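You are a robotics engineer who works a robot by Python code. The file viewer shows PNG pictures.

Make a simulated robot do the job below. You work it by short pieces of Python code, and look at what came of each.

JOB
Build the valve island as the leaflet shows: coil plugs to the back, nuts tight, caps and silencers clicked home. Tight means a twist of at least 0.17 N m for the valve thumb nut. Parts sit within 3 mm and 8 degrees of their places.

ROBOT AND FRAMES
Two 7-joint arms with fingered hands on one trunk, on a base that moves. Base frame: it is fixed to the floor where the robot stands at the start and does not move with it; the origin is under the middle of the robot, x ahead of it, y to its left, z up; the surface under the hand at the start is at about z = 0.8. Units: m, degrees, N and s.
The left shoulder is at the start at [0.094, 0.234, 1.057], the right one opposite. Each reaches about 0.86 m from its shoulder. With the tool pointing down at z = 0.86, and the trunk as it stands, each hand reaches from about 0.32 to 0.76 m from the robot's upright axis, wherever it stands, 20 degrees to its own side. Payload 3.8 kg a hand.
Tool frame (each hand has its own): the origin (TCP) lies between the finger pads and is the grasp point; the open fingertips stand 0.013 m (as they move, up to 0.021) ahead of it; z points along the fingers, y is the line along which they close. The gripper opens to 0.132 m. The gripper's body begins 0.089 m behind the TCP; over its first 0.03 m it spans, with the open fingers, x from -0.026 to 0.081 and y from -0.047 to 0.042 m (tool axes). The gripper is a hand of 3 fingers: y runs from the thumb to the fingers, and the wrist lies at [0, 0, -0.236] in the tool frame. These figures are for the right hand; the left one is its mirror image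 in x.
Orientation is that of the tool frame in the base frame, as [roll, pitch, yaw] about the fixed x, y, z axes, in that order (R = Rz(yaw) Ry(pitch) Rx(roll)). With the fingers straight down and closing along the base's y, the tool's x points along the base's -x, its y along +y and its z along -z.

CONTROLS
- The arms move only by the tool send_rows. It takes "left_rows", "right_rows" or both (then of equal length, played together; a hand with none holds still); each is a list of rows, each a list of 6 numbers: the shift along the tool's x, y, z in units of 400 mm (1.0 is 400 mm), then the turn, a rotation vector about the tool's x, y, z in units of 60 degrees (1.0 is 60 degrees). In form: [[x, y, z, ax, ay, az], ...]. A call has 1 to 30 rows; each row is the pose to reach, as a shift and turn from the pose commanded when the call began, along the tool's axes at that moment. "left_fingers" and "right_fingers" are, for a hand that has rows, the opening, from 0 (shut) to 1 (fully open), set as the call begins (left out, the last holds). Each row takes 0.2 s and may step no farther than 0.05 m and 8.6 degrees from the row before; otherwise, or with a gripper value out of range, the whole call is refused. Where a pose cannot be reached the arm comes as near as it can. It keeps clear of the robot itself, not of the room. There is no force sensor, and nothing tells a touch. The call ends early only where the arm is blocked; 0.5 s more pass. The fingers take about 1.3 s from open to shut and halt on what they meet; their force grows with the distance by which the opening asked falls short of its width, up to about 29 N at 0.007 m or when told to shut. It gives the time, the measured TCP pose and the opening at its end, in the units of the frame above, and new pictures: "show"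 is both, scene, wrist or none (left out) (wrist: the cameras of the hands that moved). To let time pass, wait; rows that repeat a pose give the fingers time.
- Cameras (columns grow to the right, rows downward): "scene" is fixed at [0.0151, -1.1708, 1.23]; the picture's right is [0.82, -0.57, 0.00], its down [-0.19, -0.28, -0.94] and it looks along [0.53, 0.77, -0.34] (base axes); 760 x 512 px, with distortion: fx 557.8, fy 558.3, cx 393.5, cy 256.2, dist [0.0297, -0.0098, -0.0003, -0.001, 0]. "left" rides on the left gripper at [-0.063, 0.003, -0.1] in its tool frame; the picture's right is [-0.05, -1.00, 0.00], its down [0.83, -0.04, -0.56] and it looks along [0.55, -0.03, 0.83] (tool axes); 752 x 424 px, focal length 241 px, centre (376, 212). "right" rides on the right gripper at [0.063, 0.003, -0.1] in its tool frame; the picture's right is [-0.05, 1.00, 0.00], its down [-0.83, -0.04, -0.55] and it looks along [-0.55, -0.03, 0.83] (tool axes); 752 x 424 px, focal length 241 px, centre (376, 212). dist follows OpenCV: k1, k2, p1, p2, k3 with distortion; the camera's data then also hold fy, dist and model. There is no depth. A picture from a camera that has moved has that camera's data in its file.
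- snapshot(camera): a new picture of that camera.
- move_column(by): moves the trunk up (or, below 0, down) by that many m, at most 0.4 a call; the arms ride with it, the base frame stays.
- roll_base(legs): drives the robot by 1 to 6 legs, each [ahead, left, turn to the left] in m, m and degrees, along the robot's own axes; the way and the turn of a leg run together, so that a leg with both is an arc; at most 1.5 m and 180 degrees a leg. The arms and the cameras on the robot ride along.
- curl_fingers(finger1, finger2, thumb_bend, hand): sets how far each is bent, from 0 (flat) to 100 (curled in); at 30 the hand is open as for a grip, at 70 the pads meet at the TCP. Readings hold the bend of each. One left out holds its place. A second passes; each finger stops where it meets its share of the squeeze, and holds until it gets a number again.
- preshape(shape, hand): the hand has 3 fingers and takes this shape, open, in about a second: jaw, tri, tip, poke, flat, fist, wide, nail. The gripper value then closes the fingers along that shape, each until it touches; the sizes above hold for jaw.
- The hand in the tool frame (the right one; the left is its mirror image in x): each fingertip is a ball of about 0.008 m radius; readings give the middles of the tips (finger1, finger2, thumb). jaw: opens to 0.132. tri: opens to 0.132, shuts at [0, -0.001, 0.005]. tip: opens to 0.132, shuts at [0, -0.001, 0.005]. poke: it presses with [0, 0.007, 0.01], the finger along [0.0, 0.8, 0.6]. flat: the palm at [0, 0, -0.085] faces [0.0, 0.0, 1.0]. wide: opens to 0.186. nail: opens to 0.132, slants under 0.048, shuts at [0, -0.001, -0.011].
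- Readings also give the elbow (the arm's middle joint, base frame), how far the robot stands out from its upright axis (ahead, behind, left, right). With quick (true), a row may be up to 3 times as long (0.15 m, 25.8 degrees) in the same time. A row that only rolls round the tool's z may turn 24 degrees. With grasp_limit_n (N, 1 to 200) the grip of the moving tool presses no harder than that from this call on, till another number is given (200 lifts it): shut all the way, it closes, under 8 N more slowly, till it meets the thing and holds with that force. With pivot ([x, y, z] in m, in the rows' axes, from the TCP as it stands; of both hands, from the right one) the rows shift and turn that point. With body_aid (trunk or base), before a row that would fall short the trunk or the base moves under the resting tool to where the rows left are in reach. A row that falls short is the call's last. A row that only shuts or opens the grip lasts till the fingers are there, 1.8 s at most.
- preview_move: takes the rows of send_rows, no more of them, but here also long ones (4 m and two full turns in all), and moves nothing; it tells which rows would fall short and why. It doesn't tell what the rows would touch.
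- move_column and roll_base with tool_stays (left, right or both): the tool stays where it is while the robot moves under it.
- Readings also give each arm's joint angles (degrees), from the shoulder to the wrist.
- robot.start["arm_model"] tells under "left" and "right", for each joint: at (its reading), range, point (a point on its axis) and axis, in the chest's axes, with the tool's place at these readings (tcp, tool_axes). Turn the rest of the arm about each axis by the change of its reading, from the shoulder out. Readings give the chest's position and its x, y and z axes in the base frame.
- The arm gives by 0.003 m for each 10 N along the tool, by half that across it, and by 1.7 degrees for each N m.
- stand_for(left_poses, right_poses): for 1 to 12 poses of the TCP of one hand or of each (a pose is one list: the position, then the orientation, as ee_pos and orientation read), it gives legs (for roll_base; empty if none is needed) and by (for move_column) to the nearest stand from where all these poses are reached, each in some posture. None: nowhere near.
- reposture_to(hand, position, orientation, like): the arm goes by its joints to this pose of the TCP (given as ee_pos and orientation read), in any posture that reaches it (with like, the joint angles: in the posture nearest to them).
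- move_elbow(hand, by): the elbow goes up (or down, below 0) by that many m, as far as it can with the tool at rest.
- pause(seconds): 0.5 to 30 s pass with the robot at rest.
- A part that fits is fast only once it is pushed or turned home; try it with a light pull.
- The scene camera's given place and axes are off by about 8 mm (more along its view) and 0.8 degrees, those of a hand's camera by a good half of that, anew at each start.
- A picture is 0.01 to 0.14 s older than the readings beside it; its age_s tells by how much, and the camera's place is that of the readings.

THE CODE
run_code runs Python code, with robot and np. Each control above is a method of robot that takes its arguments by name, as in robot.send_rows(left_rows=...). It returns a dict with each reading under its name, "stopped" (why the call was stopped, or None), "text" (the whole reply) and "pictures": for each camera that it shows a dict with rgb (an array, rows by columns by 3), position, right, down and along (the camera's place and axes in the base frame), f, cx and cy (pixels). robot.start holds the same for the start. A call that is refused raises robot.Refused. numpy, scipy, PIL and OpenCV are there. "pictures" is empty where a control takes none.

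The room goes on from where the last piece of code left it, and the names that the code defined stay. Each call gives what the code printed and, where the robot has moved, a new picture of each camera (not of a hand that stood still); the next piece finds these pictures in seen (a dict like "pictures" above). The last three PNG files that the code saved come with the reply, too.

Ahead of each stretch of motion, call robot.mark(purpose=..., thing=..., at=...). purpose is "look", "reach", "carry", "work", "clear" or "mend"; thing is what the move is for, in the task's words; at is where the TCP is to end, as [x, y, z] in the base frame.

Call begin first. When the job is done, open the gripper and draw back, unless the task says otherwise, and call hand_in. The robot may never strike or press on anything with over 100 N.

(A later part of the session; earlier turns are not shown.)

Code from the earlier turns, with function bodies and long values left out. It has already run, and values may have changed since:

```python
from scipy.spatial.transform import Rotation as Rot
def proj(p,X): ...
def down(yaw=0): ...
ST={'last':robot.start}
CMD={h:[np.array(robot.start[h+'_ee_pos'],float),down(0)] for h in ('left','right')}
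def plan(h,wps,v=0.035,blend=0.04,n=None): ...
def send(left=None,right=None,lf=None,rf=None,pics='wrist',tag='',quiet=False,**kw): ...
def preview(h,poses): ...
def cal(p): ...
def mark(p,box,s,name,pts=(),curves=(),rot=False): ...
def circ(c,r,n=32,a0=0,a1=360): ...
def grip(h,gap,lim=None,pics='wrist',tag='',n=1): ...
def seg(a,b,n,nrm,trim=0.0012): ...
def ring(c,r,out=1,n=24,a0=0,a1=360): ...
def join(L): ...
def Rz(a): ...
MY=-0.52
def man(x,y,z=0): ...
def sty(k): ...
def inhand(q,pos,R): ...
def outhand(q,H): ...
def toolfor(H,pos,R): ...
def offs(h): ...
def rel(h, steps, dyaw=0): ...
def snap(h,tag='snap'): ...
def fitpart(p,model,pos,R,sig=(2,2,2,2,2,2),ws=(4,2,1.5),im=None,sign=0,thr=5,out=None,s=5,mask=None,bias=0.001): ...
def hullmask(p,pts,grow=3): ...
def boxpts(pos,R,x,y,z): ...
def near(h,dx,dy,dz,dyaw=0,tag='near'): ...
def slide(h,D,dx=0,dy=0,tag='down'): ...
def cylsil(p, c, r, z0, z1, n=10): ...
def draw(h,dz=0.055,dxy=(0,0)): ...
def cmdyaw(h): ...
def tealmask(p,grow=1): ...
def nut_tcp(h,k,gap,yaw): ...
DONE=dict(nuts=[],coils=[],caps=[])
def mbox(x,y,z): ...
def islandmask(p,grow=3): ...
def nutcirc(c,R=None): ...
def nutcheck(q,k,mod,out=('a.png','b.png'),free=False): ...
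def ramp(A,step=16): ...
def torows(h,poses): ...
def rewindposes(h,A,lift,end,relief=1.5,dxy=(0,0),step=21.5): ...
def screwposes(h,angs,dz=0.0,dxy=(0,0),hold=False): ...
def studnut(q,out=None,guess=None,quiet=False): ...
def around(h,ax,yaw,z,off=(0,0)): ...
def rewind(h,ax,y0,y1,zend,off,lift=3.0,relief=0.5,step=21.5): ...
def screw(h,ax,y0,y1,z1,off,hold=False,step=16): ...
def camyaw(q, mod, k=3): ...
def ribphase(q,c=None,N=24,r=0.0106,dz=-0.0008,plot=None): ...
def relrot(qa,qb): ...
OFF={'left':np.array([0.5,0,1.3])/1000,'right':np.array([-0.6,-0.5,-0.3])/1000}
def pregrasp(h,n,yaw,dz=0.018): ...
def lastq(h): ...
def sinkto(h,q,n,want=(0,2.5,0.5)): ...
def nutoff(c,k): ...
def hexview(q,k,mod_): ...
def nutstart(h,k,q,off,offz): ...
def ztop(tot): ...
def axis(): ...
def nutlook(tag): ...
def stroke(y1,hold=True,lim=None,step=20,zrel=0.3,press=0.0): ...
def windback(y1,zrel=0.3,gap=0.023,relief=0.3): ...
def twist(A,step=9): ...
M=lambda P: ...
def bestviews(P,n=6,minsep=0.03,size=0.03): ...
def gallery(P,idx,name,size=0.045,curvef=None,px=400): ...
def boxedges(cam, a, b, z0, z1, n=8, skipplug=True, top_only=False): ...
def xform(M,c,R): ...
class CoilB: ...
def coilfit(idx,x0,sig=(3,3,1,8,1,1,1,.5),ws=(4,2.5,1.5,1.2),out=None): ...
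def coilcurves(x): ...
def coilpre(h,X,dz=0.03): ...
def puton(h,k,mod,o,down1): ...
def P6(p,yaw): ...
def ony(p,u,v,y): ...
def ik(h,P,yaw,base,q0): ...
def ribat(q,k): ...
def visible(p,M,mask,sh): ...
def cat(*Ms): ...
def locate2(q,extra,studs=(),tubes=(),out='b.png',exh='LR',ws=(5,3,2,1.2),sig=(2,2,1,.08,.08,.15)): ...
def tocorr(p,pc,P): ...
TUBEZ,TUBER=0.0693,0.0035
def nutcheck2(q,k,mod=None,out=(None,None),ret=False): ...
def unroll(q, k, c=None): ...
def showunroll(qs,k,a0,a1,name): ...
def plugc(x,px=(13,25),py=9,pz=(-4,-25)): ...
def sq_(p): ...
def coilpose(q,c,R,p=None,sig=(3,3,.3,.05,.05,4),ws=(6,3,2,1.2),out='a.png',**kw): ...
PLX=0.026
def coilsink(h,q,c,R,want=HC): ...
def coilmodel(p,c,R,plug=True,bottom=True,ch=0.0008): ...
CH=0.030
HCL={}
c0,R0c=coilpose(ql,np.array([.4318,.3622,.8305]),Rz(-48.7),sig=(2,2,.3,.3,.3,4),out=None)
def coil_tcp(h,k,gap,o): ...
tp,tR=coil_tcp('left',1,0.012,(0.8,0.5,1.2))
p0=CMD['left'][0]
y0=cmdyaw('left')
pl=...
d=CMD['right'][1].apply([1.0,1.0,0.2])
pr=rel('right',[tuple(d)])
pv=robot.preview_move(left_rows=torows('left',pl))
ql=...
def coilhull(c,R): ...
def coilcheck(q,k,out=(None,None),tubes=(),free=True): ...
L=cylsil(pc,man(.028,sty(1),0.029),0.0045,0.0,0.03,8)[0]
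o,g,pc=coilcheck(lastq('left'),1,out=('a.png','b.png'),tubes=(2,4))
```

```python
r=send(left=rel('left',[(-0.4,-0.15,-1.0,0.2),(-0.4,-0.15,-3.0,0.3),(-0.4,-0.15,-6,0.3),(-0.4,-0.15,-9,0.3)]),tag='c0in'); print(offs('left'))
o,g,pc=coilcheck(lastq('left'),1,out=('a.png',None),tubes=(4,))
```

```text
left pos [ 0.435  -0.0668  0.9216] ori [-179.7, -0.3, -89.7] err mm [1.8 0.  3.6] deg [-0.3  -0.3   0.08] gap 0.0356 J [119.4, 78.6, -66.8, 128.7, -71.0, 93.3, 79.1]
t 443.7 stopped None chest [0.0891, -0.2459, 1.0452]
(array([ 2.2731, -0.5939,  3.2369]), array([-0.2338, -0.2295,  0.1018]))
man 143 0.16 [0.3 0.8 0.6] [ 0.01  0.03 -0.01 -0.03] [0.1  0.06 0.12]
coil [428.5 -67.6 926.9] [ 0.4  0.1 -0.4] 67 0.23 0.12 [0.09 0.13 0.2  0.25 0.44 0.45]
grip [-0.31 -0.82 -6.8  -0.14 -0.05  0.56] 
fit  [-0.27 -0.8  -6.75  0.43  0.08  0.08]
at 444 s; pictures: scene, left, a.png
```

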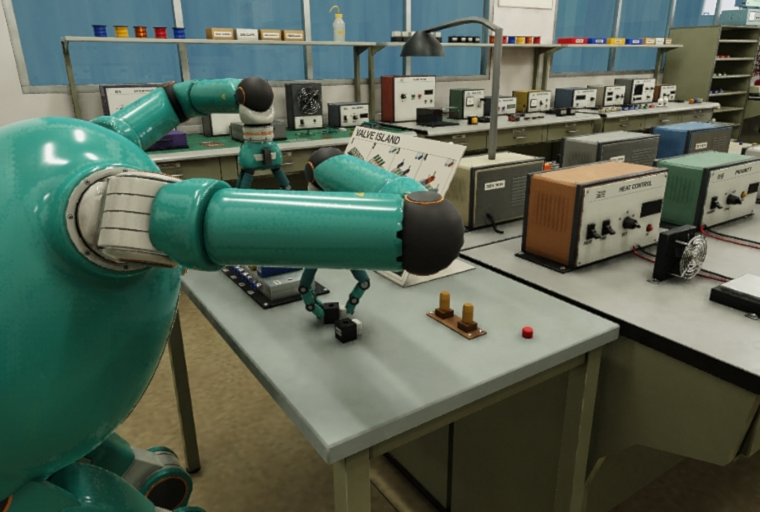

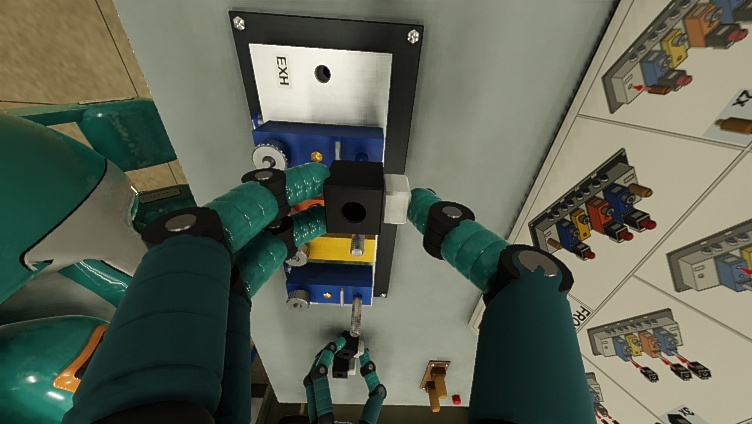

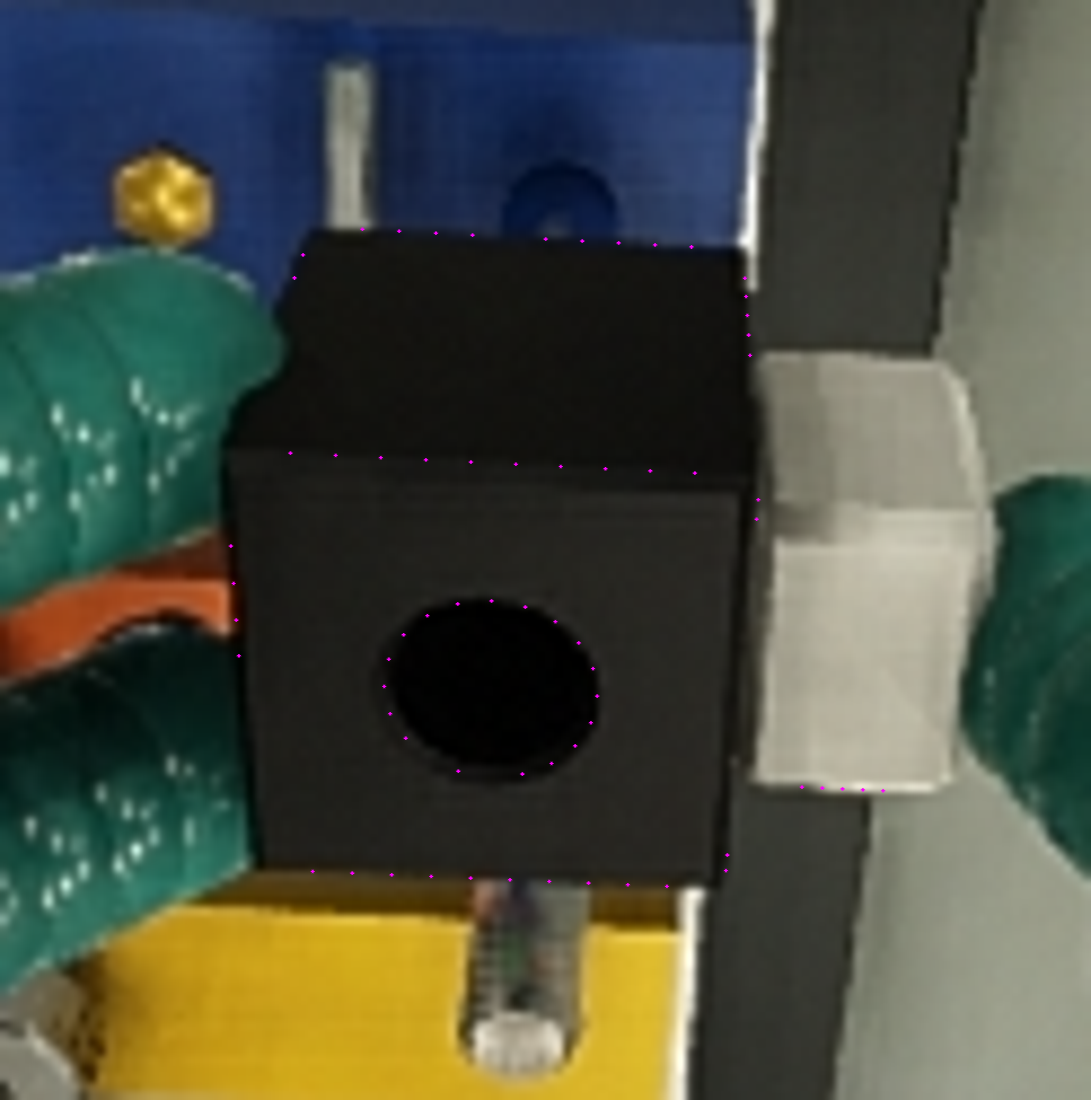

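```python
r=slide('left',34.0,0.7,0.5,tag='c0down')
o,g,pc=coilcheck(lastq('left'),1,out=('a.png',None),tubes=(4,))
```

```text
left pos [ 0.4374 -0.066   0.8863] ori [-179.9, -0.2, -89.6] err mm [3.5 0.3 2.3] deg [-0.2  -0.1   0.17] gap 0.0357 J [114.6, 78.2, -69.2, 130.5, -76.6, 89.5, 79.4]
t 445.6 stopped None chest [0.0881, -0.2452, 1.0486]
(array([3.2102, 0.3581, 2.0107]), array([-0.1965, -0.1179,  0.1765]))
man 133 0.24 [ 1.   0.5 -0.1] [-0.02  0.03  0.14  0.09] [0.09 0.06 0.12]
coil [429.3 -66.2 892.5] [ 1.2  0.2 -0.8] 66 0.27 0.23 [0.09 0.17 0.27 0.28 0.45 0.51]
grip [  0.6    0.61 -41.27  -0.12   0.01   0.5 ] 
fit  [  0.51   1.08 -41.13   1.25   0.18  -0.23]
at 446 s; pictures: scene, left, a.png
```

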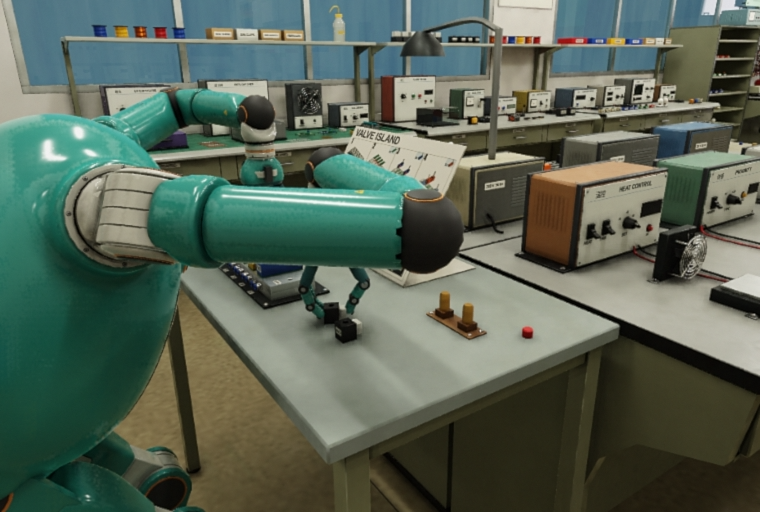

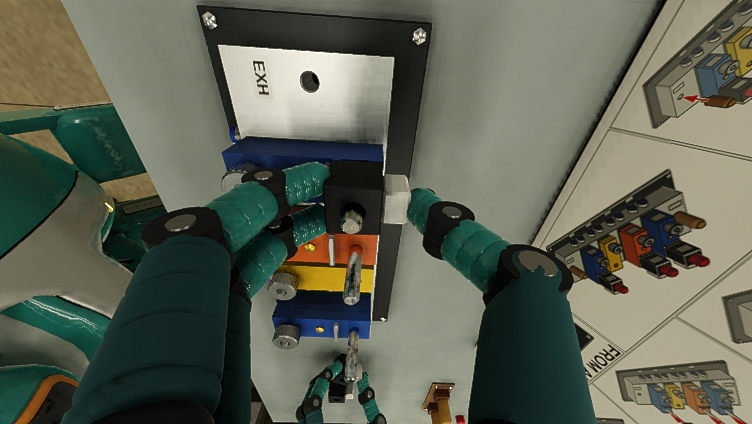

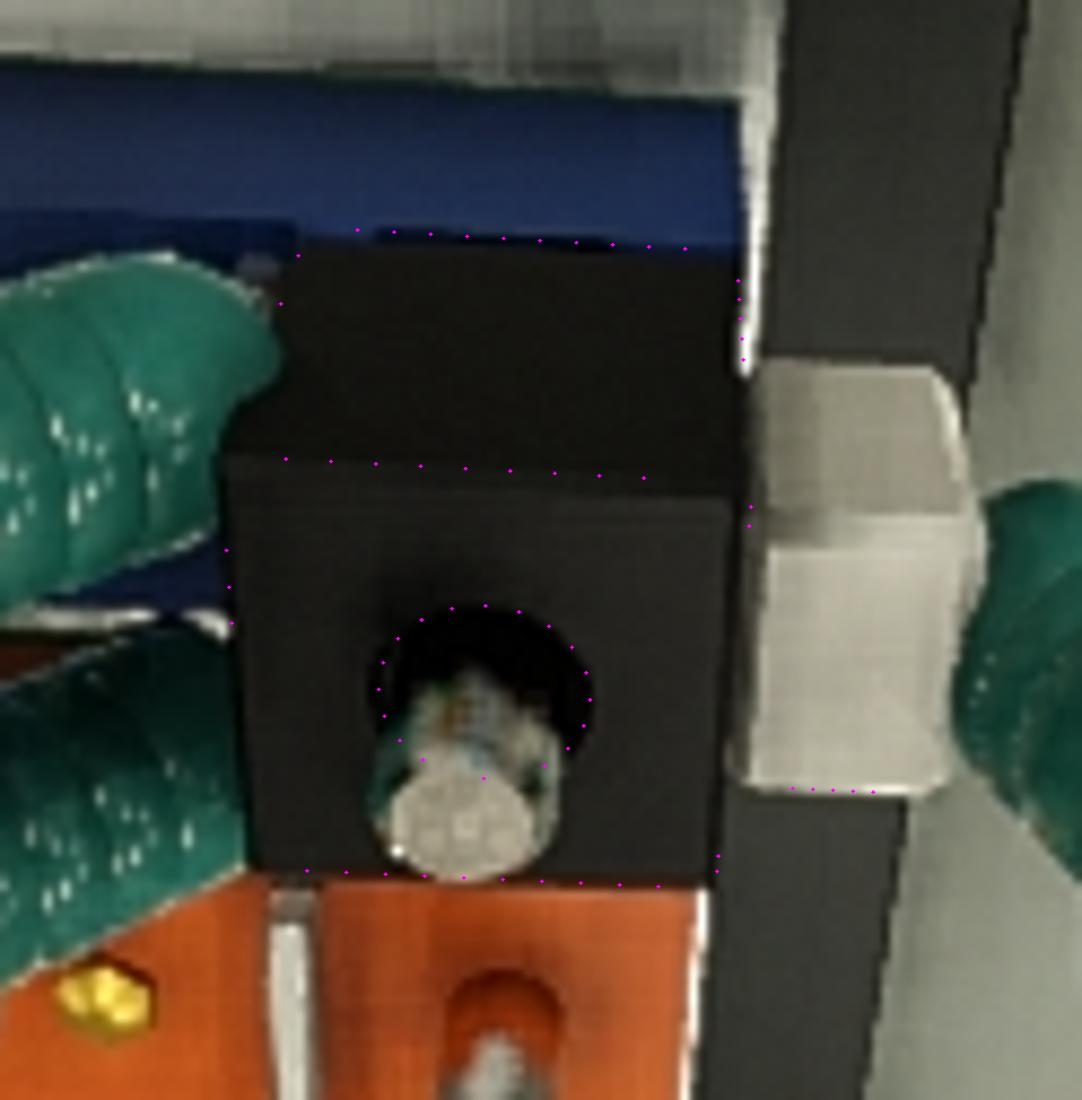

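```python
q=snap('right','c1hold')
c,R=outhand(q,HCL['right']); print(c,R.as_euler('xyz',degrees=True))
R=Rz(R.as_euler('xyz',degrees=True)[2])
c,R=coilpose(q,c,R,sig=(2,2,.3,.3,.3,3),ws=(4,3,2,1.2),out='a.png')
H=inhand(q,c,R); print(H[0]*1000,(down(0)*H[1]).as_euler('xyz',degrees=True),(down(0)*HCL['right'][1]).as_euler('xyz',degrees=True))
print(OFF, offs('right'))
```

```text
[ 0.4112 -0.3965  0.831 ] [ -2.1712  -0.2715 -30.3452]
coil [ 411.6 -396.7  830.9] [ -1.9  -0.5 -29.9] 68 0.19 -0.34 [0.13 0.19 0.3  0.37 0.49 0.5 ]
[-0.5939  6.0739 -4.7008] [ -2.0045  -0.6082 -89.8627] [ -2.2343  -0.3804 -90.3362]
{'left': array([0.0005, 0.    , 0.0013]), 'right': array([ 0.    , -0.0012,  0.0007])} (array([-0.1944, -0.7483,  0.553 ]), array([0.132 , 0.0072, 0.0506]))
at 446 s; pictures: a.png
```

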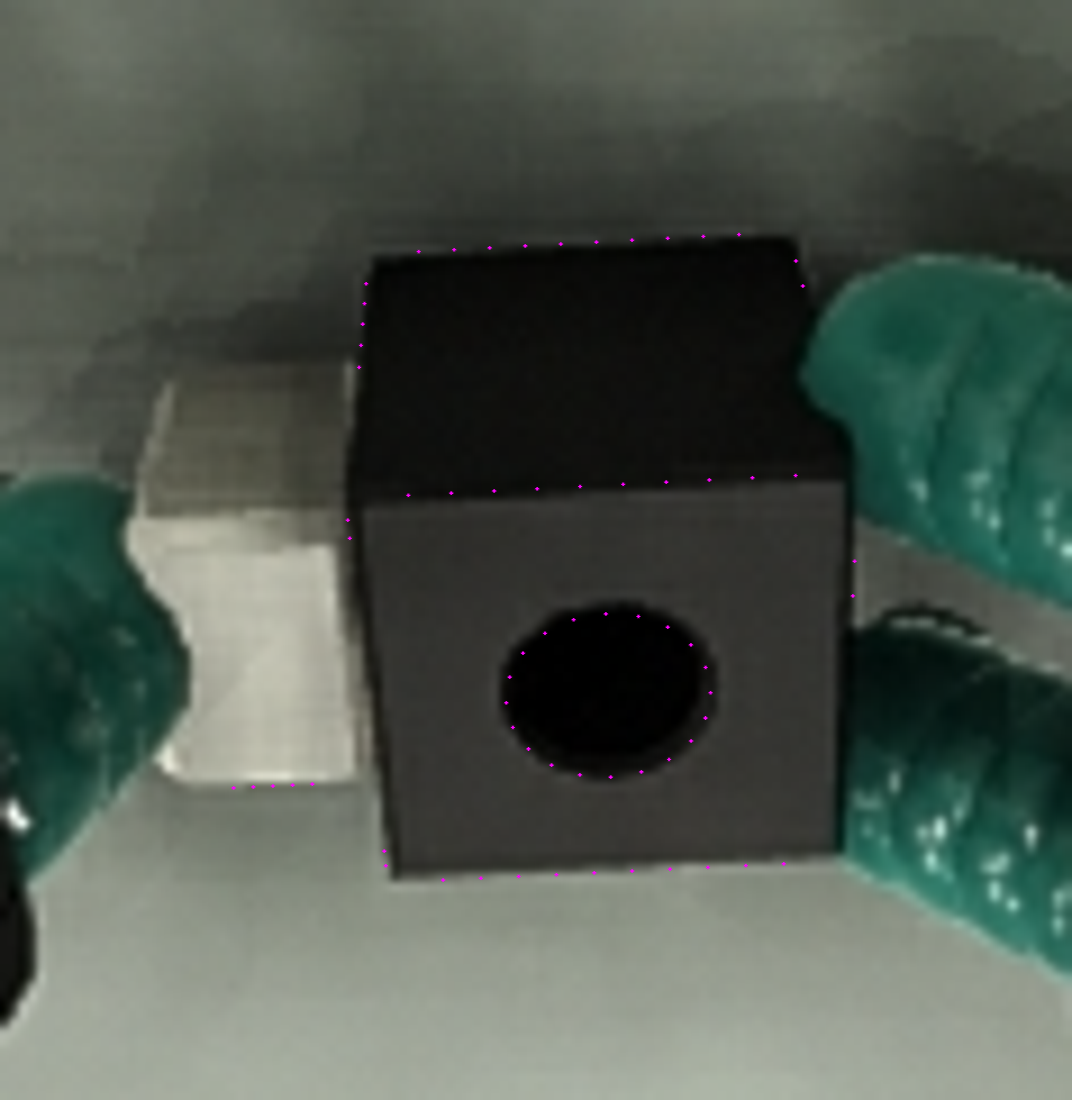

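```python
def coilmodel(p,c,R,plug=True,bottom=True,ch=0.0008):
    cam=R.inv().apply(p['position']-c); a=0.013; e=0.002; L=[]; sy=1 if cam[1]>0 else -1
    L+=[seg((-a+e,-sy*a,-ch),(a-e,-sy*a,-ch),10,(0,-sy,0)),seg((-a,-a+e,-ch),(-a,a-e,-ch),10,(-1,0,0)),seg((a,-a+.0012,-ch),(a,-.0105,-ch),2,(1,0,0)),seg((a,.0105,-ch),(a,a-.0012,-ch),2,(1,0,0))]
    if abs(cam[1])<=a+0.008: L.append(seg((-a+e,sy*a,-ch),(a-e,sy*a,-ch),10,(0,sy,0)))
    L+=ring((0,0,0),0.0057,-1,20)
    if abs(cam[1])>a+0.008:
        if bottom: L.append(seg((-a+e,sy*a,-CH+ch),(a-e,sy*a,-CH+ch),10,(0,0,-1)))
        if cam[0]>-a+0.008: L.append(seg((-a,sy*(a-ch),-CH+e),(-a,sy*(a-ch),-e),8,(-1,0,0)))
        if cam[0]<a: L.append(seg((a,sy*(a-ch),-CH+e),(a,sy*(a-ch),-.015),5,(1,0,0)))
    if plug: L+=[seg((PLX,-.006,-.0058),(PLX,.006,-.0058),8,(1,0,0)),seg((.016,-sy*.009,-.0052),(.023,-sy*.009,-.0052),5,(0,-sy,0))]
    return join(L)
q=lastq('right'); c,R=outhand(q,HCL['right']); R=Rz(R.as_euler('xyz',degrees=True)[2])
c,R=coilpose(q,c,R,sig=(2,2,.3,.3,.3,3),ws=(4,3,2,1.2),out='a.png')
H=inhand(q,c,R); print(H[0]*1000,(down(0)*H[1]).as_euler('xyz',degrees=True))
print({k:v for k,v in ST['last'].items() if k not in('pictures','text')})
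P=np.array([0.5308,0.2520,0.808]); idx=bestviews(P); gallery(P,idx,'b.png',0.03,curvef=lambda p:[proj(p,circ(P+[0,0,0.007],0.007,30)[0])])
```

```text
coil [ 411.3 -397.1  830.9] [ -0.3  -0.  -29.5] 59 0.18 -0.03 [0.13 0.2  0.29 0.37 0.29 0.44]
[-0.1059  6.1169 -4.7159] [ -0.3516  -0.1364 -89.5219]
{'stopped': None, 'time_s': 445.6, 'left_ee_pos': [0.4374, -0.066, 0.8863], 'left_orientation': [-179.9, -0.2, -89.6], 'left_finger_gap': 0.0357, 'left_shape': 'jaw', 'left_bend': [60.0, 59.0, 59.0], 'left_fingertips': [[-0.0122, 0.0248, 0.0056], [0.0124, 0.0256, 0.0051], [0.0, -0.026, 0.0045]], 'left_joint angles': [114.6, 78.2, -69.2, 130.5, -76.6, 89.5, 79.4], 'left_elbow': [0.3483, 0.2193, 1.1179], 'right_ee_pos': [0.4163, -0.4, 0.8261], 'right_orientation': [179.9, 0.1, -120.0], 'right_finger_gap': 0.0331, 'right_shape': 'jaw', 'right_bend': [60.0, 61.0, 60.0], 'right_fingertips': [[0.0121, 0.0255, 0.005], [-0.0118, 0.0243, 0.0048], [-0.0004, -0.0256, 0.0042]], 'right_joint angles': [97.3, 69.4, -59.3, 134.8, 91.5, -93.5, -62.0], 'right_elbow': [0.377, -0.6967, 1.0422], "left joints allow a turn about the tool's z of": [250.0, -90.0], 'trunk travel left (down, up)': [-0.348, 0.134], 'robot x, y, heading': [0.0407, -0.2466, 0.2], 'stands out': [0.463, 0.28, 0.531, 0.517], 'chest position': [0.0881, -0.2452, 1.0486], 'chest axes': [[0.8743, 0.0026, -0.4853], [-0.003, 1.0, 0.0], [0.4853, 0.0014, 0.8743]]}
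57 left v_grip [0.624 0.314 0.922]
181 left c_grip [0.482 0.398 0.921]
152 left stand2 [0.482 0.394 0.952]
20 left g3_pre [0.354 0.282 0.936]
44 left g4_low [0.34  0.346 0.919]
2 left start [0.582 0.246 1.134]
at 446 s; pictures: a.png, b.png
```

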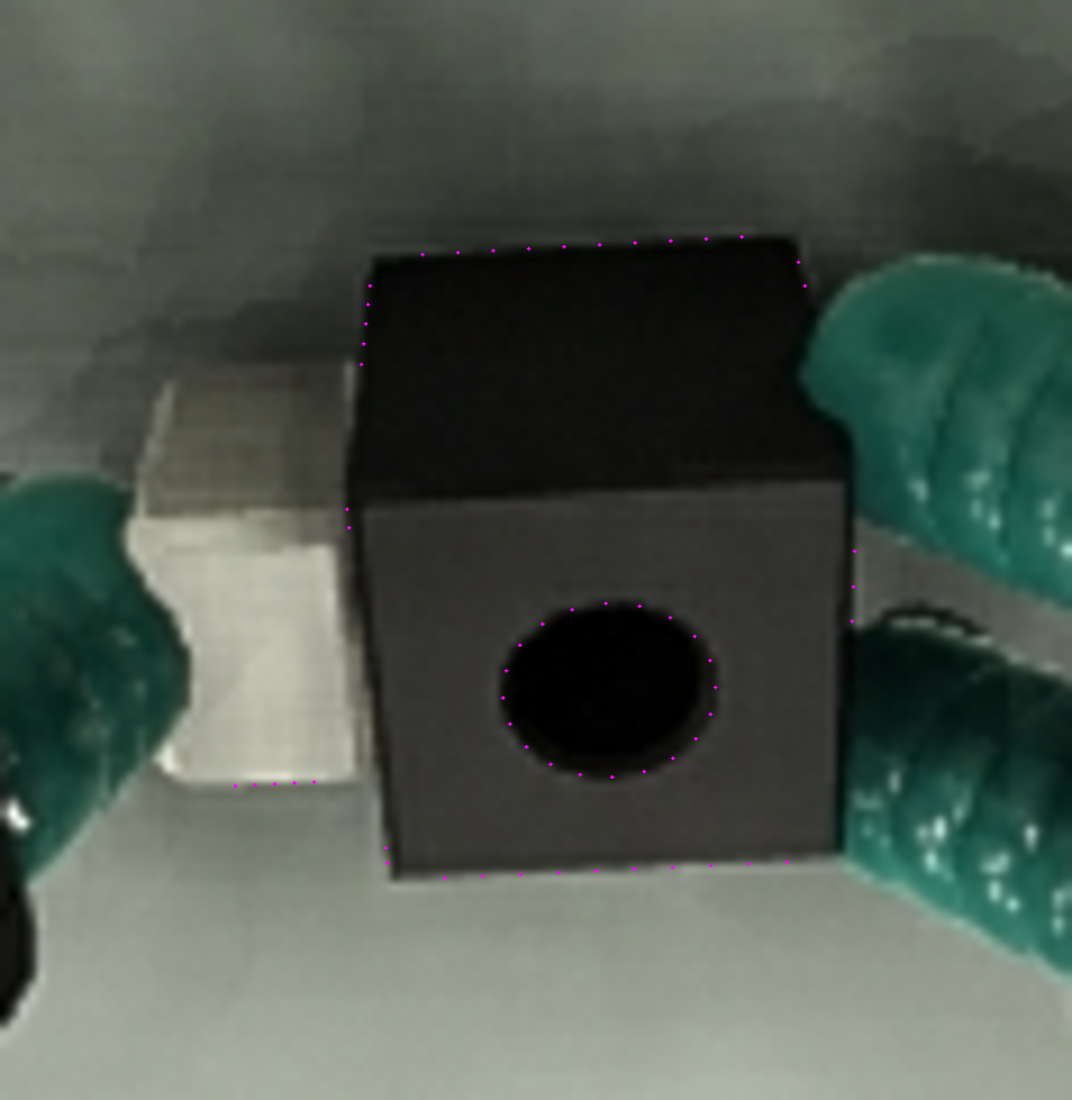

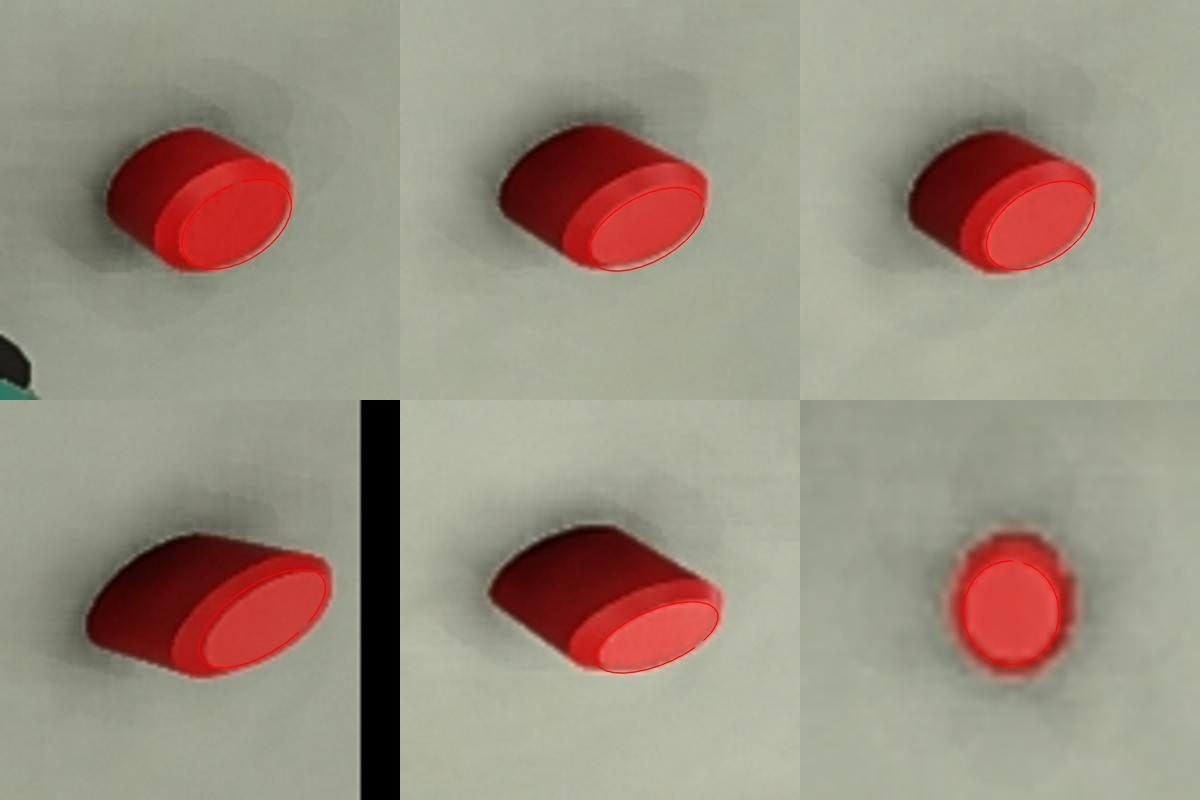

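```python
HCL['right']=H
robot.mark(purpose='clear',thing='coil on station 1',at=[0.437,-0.066,0.935])
r=grip('left',0.052,pics=None,tag='')
DONE['coils'].append(1)
draw('left',0.05)
CAP0=np.array([0.5310,0.2523,0.815])
pl,Rl=pregrasp('left',CAP0,90,dz=0.022)
pr,Rr=coil_tcp('right',2,0.012,OFF['right']*1000)
print(pl,pr,(Rr*down(0).inv()).as_euler('xyz',degrees=True))
p0=CMD['right'][0]; R0=CMD['right'][1]
wr=[(p0+[0,0,0.07],R0),(np.array([pr[0],-0.27,0.962]),Rr),(np.array([pr[0],pr[1]-0.015,0.955]),Rr),(pr,Rr)]
l0=CMD['left'][0]
wl=[(np.array([l0[0]+0.005,l0[1]+0.07,0.945]),Rl),(np.array([pl[0],pl[1]-0.01,0.90]),Rl),(pl,Rl)]
PR=plan('right',wr,v=0.035,blend=0.04); PL=plan('left',wl,v=0.035,blend=0.04)
print(len(PR),len(PL)); preview('right',PR); preview('left',PL)
for a in PR: print(np.round(a[0],3))
```

```text
left pos [ 0.4376 -0.0659  0.8866] ori [-179.8, -0.2, -89.7] err mm [3.7 0.4 2.6] deg [-0.2  -0.2   0.07] gap 0.0512 J [114.6, 78.2, -69.2, 130.5, -76.6, 89.5, 79.3]
t 446.8 stopped None chest [0.0881, -0.2452, 1.0486]
[0.5329 0.2523 0.8357] [ 0.4344 -0.1136  0.9402] [ 0.      0.     89.0019]
16 16
right hand would fall short: row 12, 13, 14, 15, 16 (row 12: the arm would meet the other arm; short by 0.005 m and 0.0 degrees; the last pose is in reach with the trunk moved by 0.1 m; with body_aid the robot looks for a place from which the rows are in reach)
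right fingertips at the last pose, as now bent (base frame): [[0.409, -0.127, 0.936], [0.41, -0.103, 0.936], [0.459, -0.115, 0.937]]
every row is in reach
left fingertips at the last pose, as now bent (base frame): [[0.5, 0.264, 0.833], [0.5, 0.24, 0.833], [0.569, 0.253, 0.834]]
[ 0.417 -0.399  0.838]
[ 0.417 -0.399  0.864]
[ 0.418 -0.39   0.894]
[ 0.422 -0.365  0.913]
[ 0.425 -0.337  0.927]
[ 0.429 -0.31   0.941]
[ 0.432 -0.282  0.955]
[ 0.434 -0.25   0.96 ]
[ 0.434 -0.218  0.959]
[ 0.434 -0.185  0.958]
[ 0.434 -0.156  0.956]
[ 0.434 -0.136  0.953]
[ 0.434 -0.124  0.948]
[ 0.434 -0.118  0.944]
[ 0.434 -0.115  0.941]
[ 0.434 -0.114  0.94 ]
at 448 s; pictures: scene, left
```

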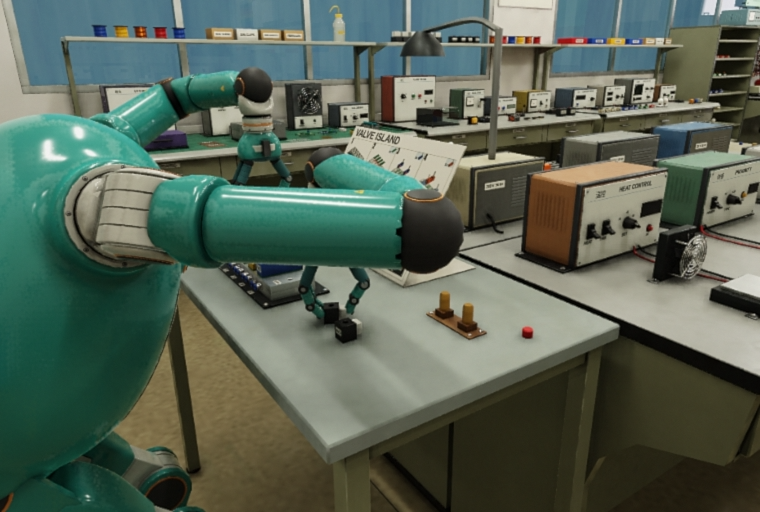

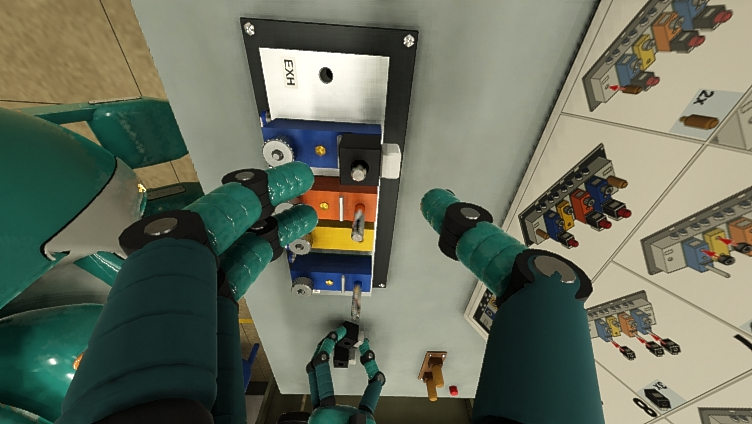

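```python
robot.mark(purpose='carry',thing='coil on the valve tube of station 2 (right hand); the left hand reaches for a red cap',at=[float(x) for x in pr])
r=send(left=PL,right=PR,tag='c1pre'); print(offs('left'),offs('right'))
o,g,pc=coilcheck(lastq('right'),2,out=('a.png','b.png'),tubes=(4,))
```

```text
left pos [0.5338 0.2525 0.8373] ori [-179.8, -0.2, -89.7] err mm [0.9 0.2 1.6] deg [-0.2 -0.2  0.3] gap 0.0516 J [98.6, 101.4, -75.3, 90.5, -77.1, 81.4, 12.9]
right pos [ 0.4338 -0.1144  0.9409] ori [-179.9, 0.3, -90.9] err mm [-0.6 -0.8  0.7] deg [ 0.3 -0.1  0.1] gap 0.0331 J [131.7, 22.0, -67.3, 89.0, 101.9, -98.2, -81.3]
t 451.5 stopped None chest [0.0893, -0.2457, 1.045]
(array([1.0294, 0.3242, 1.8011]), array([-0.1855, -0.1536,  0.3254])) (array([-0.262 , -1.2374,  0.662 ]), array([ 0.2925, -0.0764,  0.063 ]))
man 83 0.11 [0.4 0.7 0.5] [ 0.   -0.02  0.08  0.09] [0.11 0.12 0.32]
coil [ 427.4 -114.8  945. ] [-0.4 -0.4 -0.5] 60 0.24 -0.07 [0.08 0.21 0.26 0.41 0.42 0.52]
grip [-0.84 -0.46 11.52 -0.06 -0.23  0.01] 
fit  [-0.65 -0.46 11.4  -0.42 -0.38  0.01]
at 452 s; pictures: scene, right, left, b.png, a.png
```

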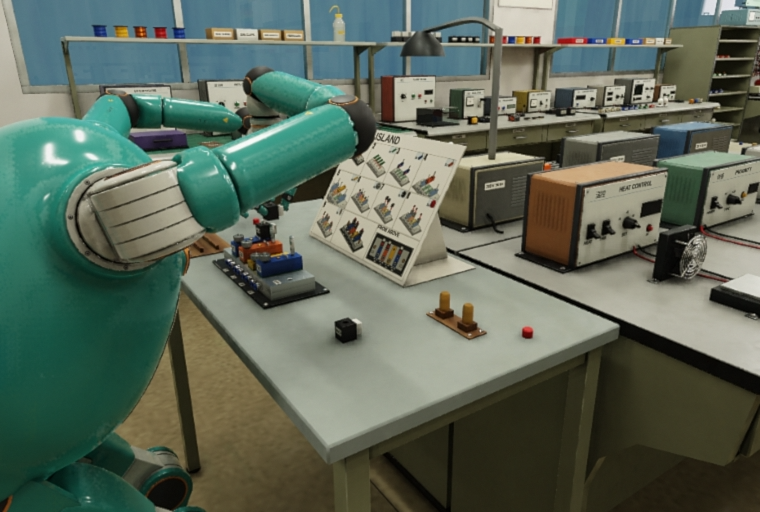

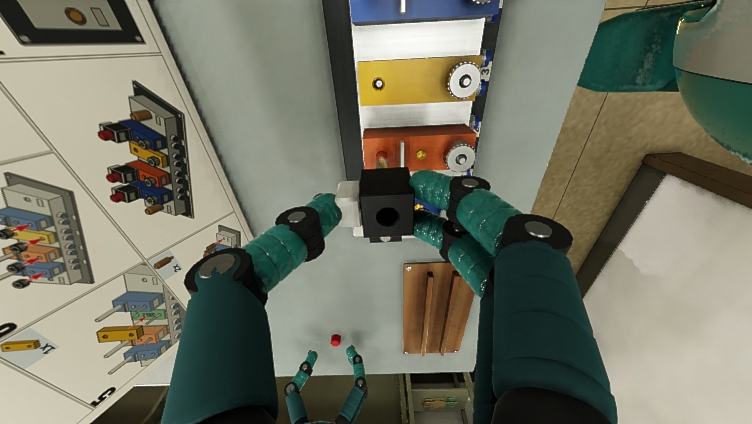

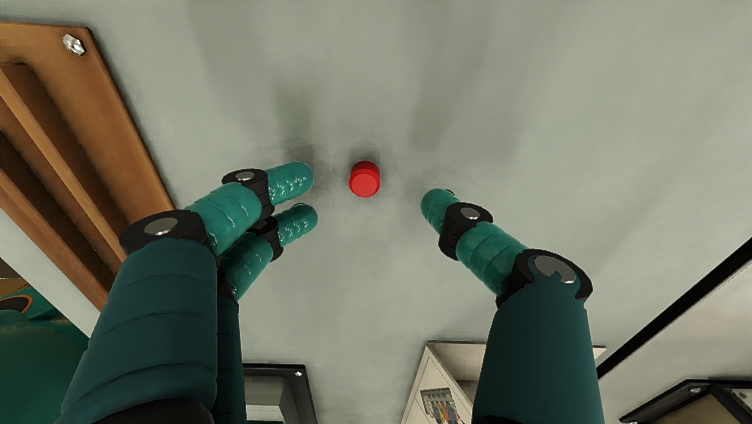

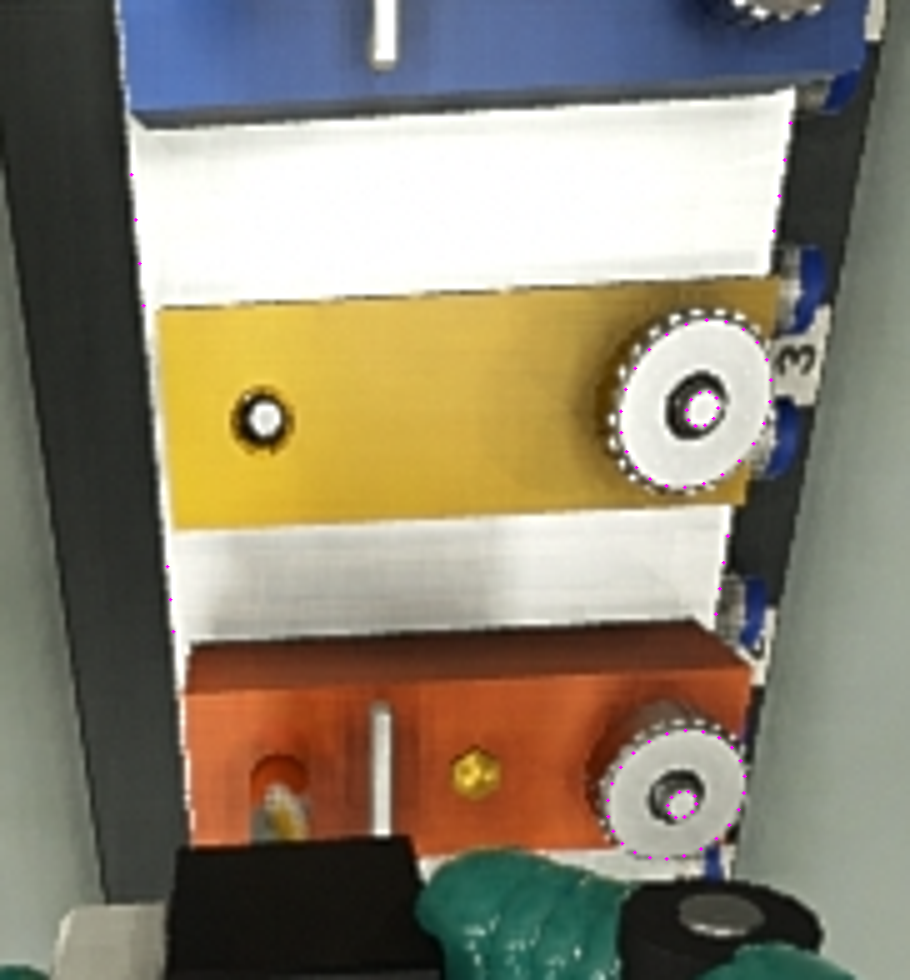

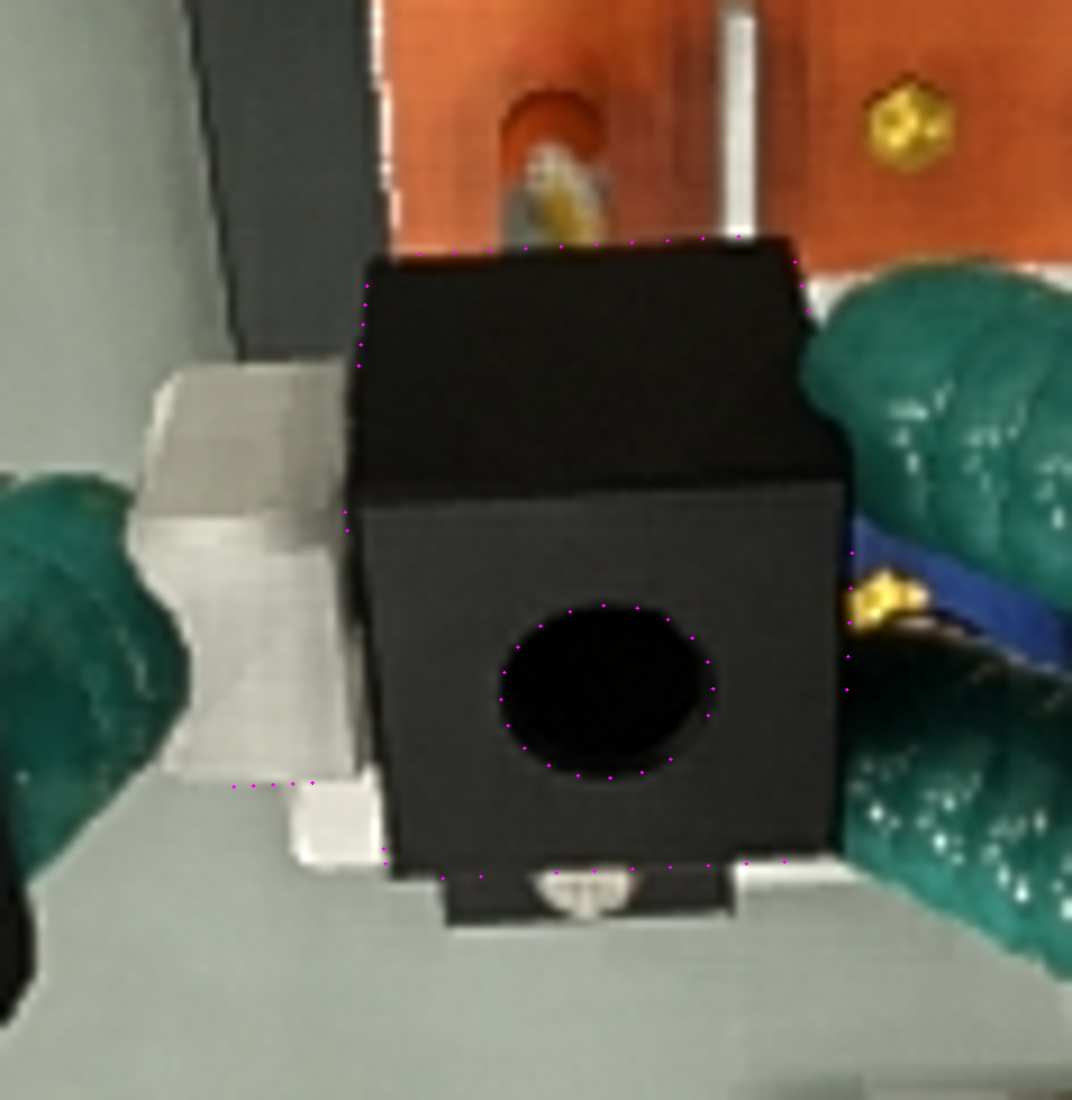

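```python
def tubeover(pc,k,name='a.png',s=16):
    c=man(.028,sty(k),0); L,a,b=cylsil(pc,c,0.0045,0.029,0.068)
    cur=[proj(pc,l[0]+c) for l in L]+[proj(pc,circ(c+[0,0,.029],.0045,30)[0]),proj(pc,circ(c+[0,0,TUBEZ],.0035,30)[0])]
    u=proj(pc,c+[0,0,0.04]); mark(pc,(int(u[0])-35,int(u[1])-30,int(u[0])+35,int(u[1])+30),s,name,curves=cur)
tubeover(pc,2)
def redim(p):
    a=p['rgb'].astype(float); return a
def capmodel(p,c,R,r=0.009,h=0.014,rt=0.007,bottom=True):
    # origin: centre of the top face
    cam=R.inv().apply(p['position']-c); L,a,b=cylsil({'position':cam},(0,0,0),r,-h+0.001,-0.003,8)
    if bottom: L+=ring((0,0,-h),r,1,14,a-b+8,a+b-8)
    L+=ring((0,0,0),rt,1,12,a-100,a+100)+ring((0,0,-0.002),r,1,10,a-70,a+70)+ring((0,0,-0.002),r,1,4,a+90,a+120)+ring((0,0,-0.002),r,1,4,a-120,a-90)
    return join(L)
def cappose(q,c,R=None,p=None,sig=(3,3,.3,.05,.05,.01),ws=(5,3,2,1.2),out='a.png',**kw):
    p=p or cal(q); R=R or Rz(0)
    c,R,info=fitpart(p,capmodel(p,c,R,**kw),c,R,sig=sig,ws=ws,thr=2.5,out=out,s=14,mask=tealmask(p,2),bias=0.25)
    print('cap',np.round(c*1000,1),np.round(R.as_euler('xyz',degrees=True),1),info['n'],info['med'],info['dx'][6],info['sd'][:6]); return c,R
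ql=lastq('left'); c0,R0=cappose(ql,CAP0,out='b.png'); print(inhand(ql,c0,R0)[0]*1000)
```

```text
cap [531.2 252.3 815. ] [-0. -0. -0.] 60 0.1 -0.18 [0.05 0.18 0.31 0.05 0.05 0.01]
[ 0.3322  2.6158 22.772 ]
at 452 s; pictures: a.png, b.png
```

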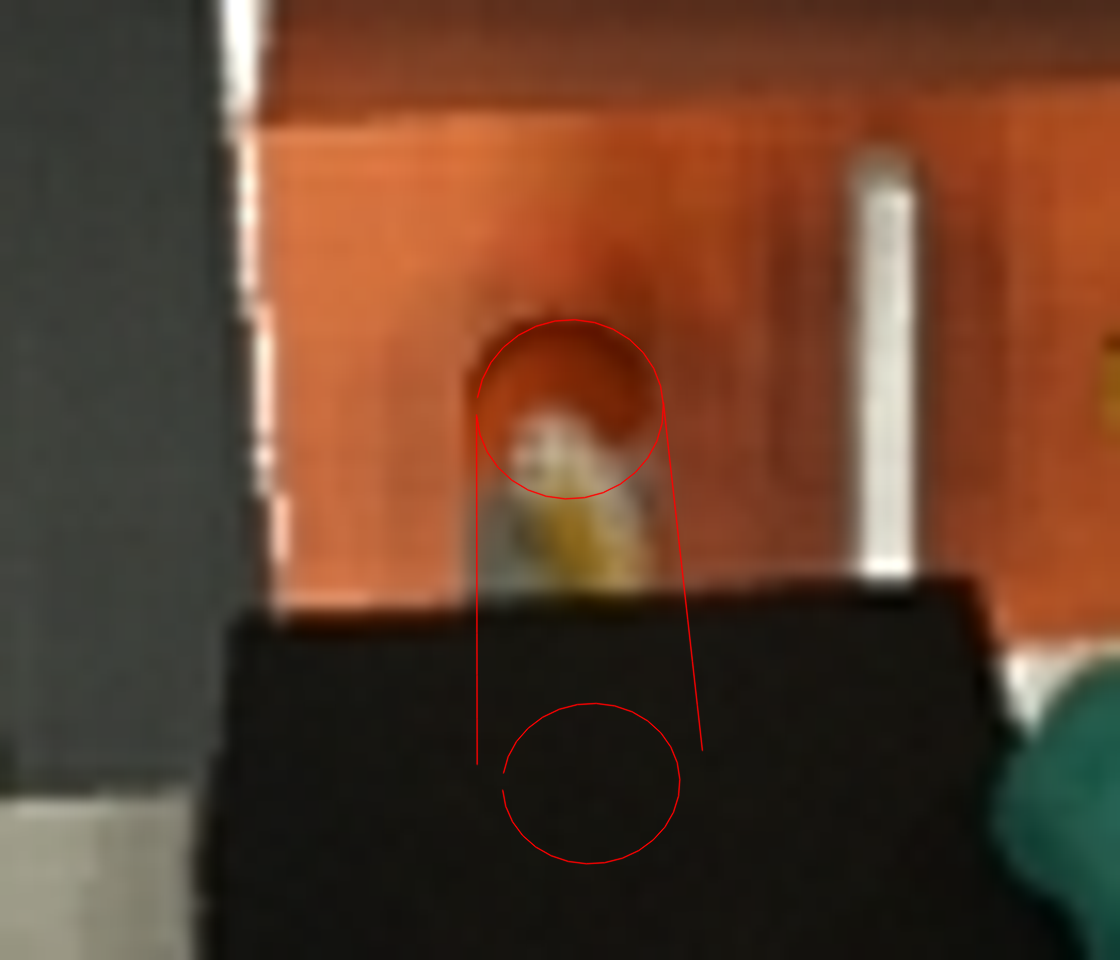

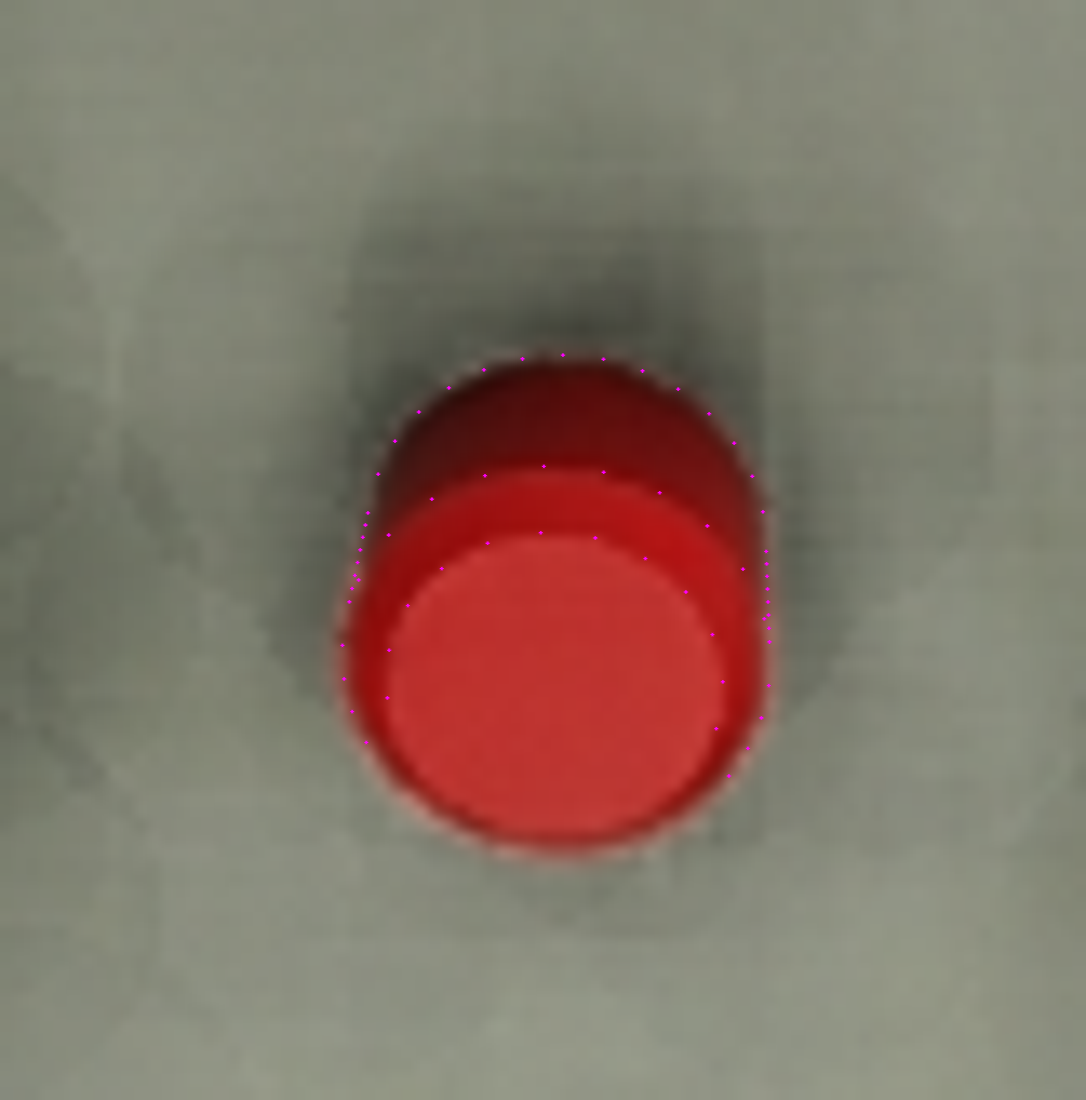

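```python
def nearp(h,dx,dy,dz,dyaw=0):
    d=Rz(MY).apply([dx,dy,0]); return rel(h,[(d[0]*a,d[1]*a,-dz*b,dyaw*a) for a,b in [(0.4,0.3),(0.78,0.63),(0.95,0.88),(1,1)]])
r=send(left=sinkto('left',ql,c0,(0,2.6,0.8)),right=nearp('right',0.75,0.35,9.4),lf=0.036,tag='c1near'); print(offs('left'),offs('right'))
o,g,pc=coilcheck(lastq('right'),2,out=('a.png',None),tubes=())
ql=lastq('left'); c0,R0=cappose(ql,c0,out='b.png'); print(inhand(ql,c0,R0)[0]*1000, r['left_fingertips'])
```

```text
left pos [0.5341 0.2519 0.816 ] ori [-179.8, -0.2, -89.7] err mm [ 1.2 -0.   2.3] deg [-0.2 -0.2  0.3] gap 0.036 J [96.3, 100.6, -76.1, 90.8, -77.6, 78.2, 13.2]
right pos [ 0.4331 -0.1156  0.9308] ori [-179.9, 0.3, -91.0] err mm [-2.  -2.3  0. ] deg [ 0.3  -0.11 -0.  ] gap 0.0331 J [130.9, 21.8, -67.8, 89.4, 101.1, -97.6, -81.1]
t 452.8 stopped None chest [0.0893, -0.2457, 1.045]
(array([ 1.2499, -0.1757,  2.0095]), array([-0.1966, -0.1363,  0.3184])) (array([-1.1863, -1.8992,  0.6864]), array([ 0.283 , -0.0862, -0.0076]))
man 88 0.14 [ 0.3 -0.6  0.1] [-0.02 -0.02  0.03  0.05] [0.11 0.11 0.27]
coil [ 427.4 -113.8  936.2] [-0.3 -0.3 -0.4] 60 0.22 -0.0 [0.08 0.18 0.22 0.39 0.42 0.53]
grip [-0.89  0.57  2.69 -0.04 -0.22  0.04] 
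fit  [-0.73  0.63  2.6  -0.28 -0.29  0.1 ]
cap [531.5 252.7 814.9] [-0. -0. -0.] 60 0.11 -0.24 [0.05 0.2  0.3  0.05 0.05 0.01]
[-0.7325  2.3168  0.657 ] [[-0.0117, 0.0268, 0.0047], [0.012, 0.0258, 0.0055], [-0.0003, -0.0266, 0.0041]]
at 453 s; pictures: scene, right, left, a.png, b.png
```

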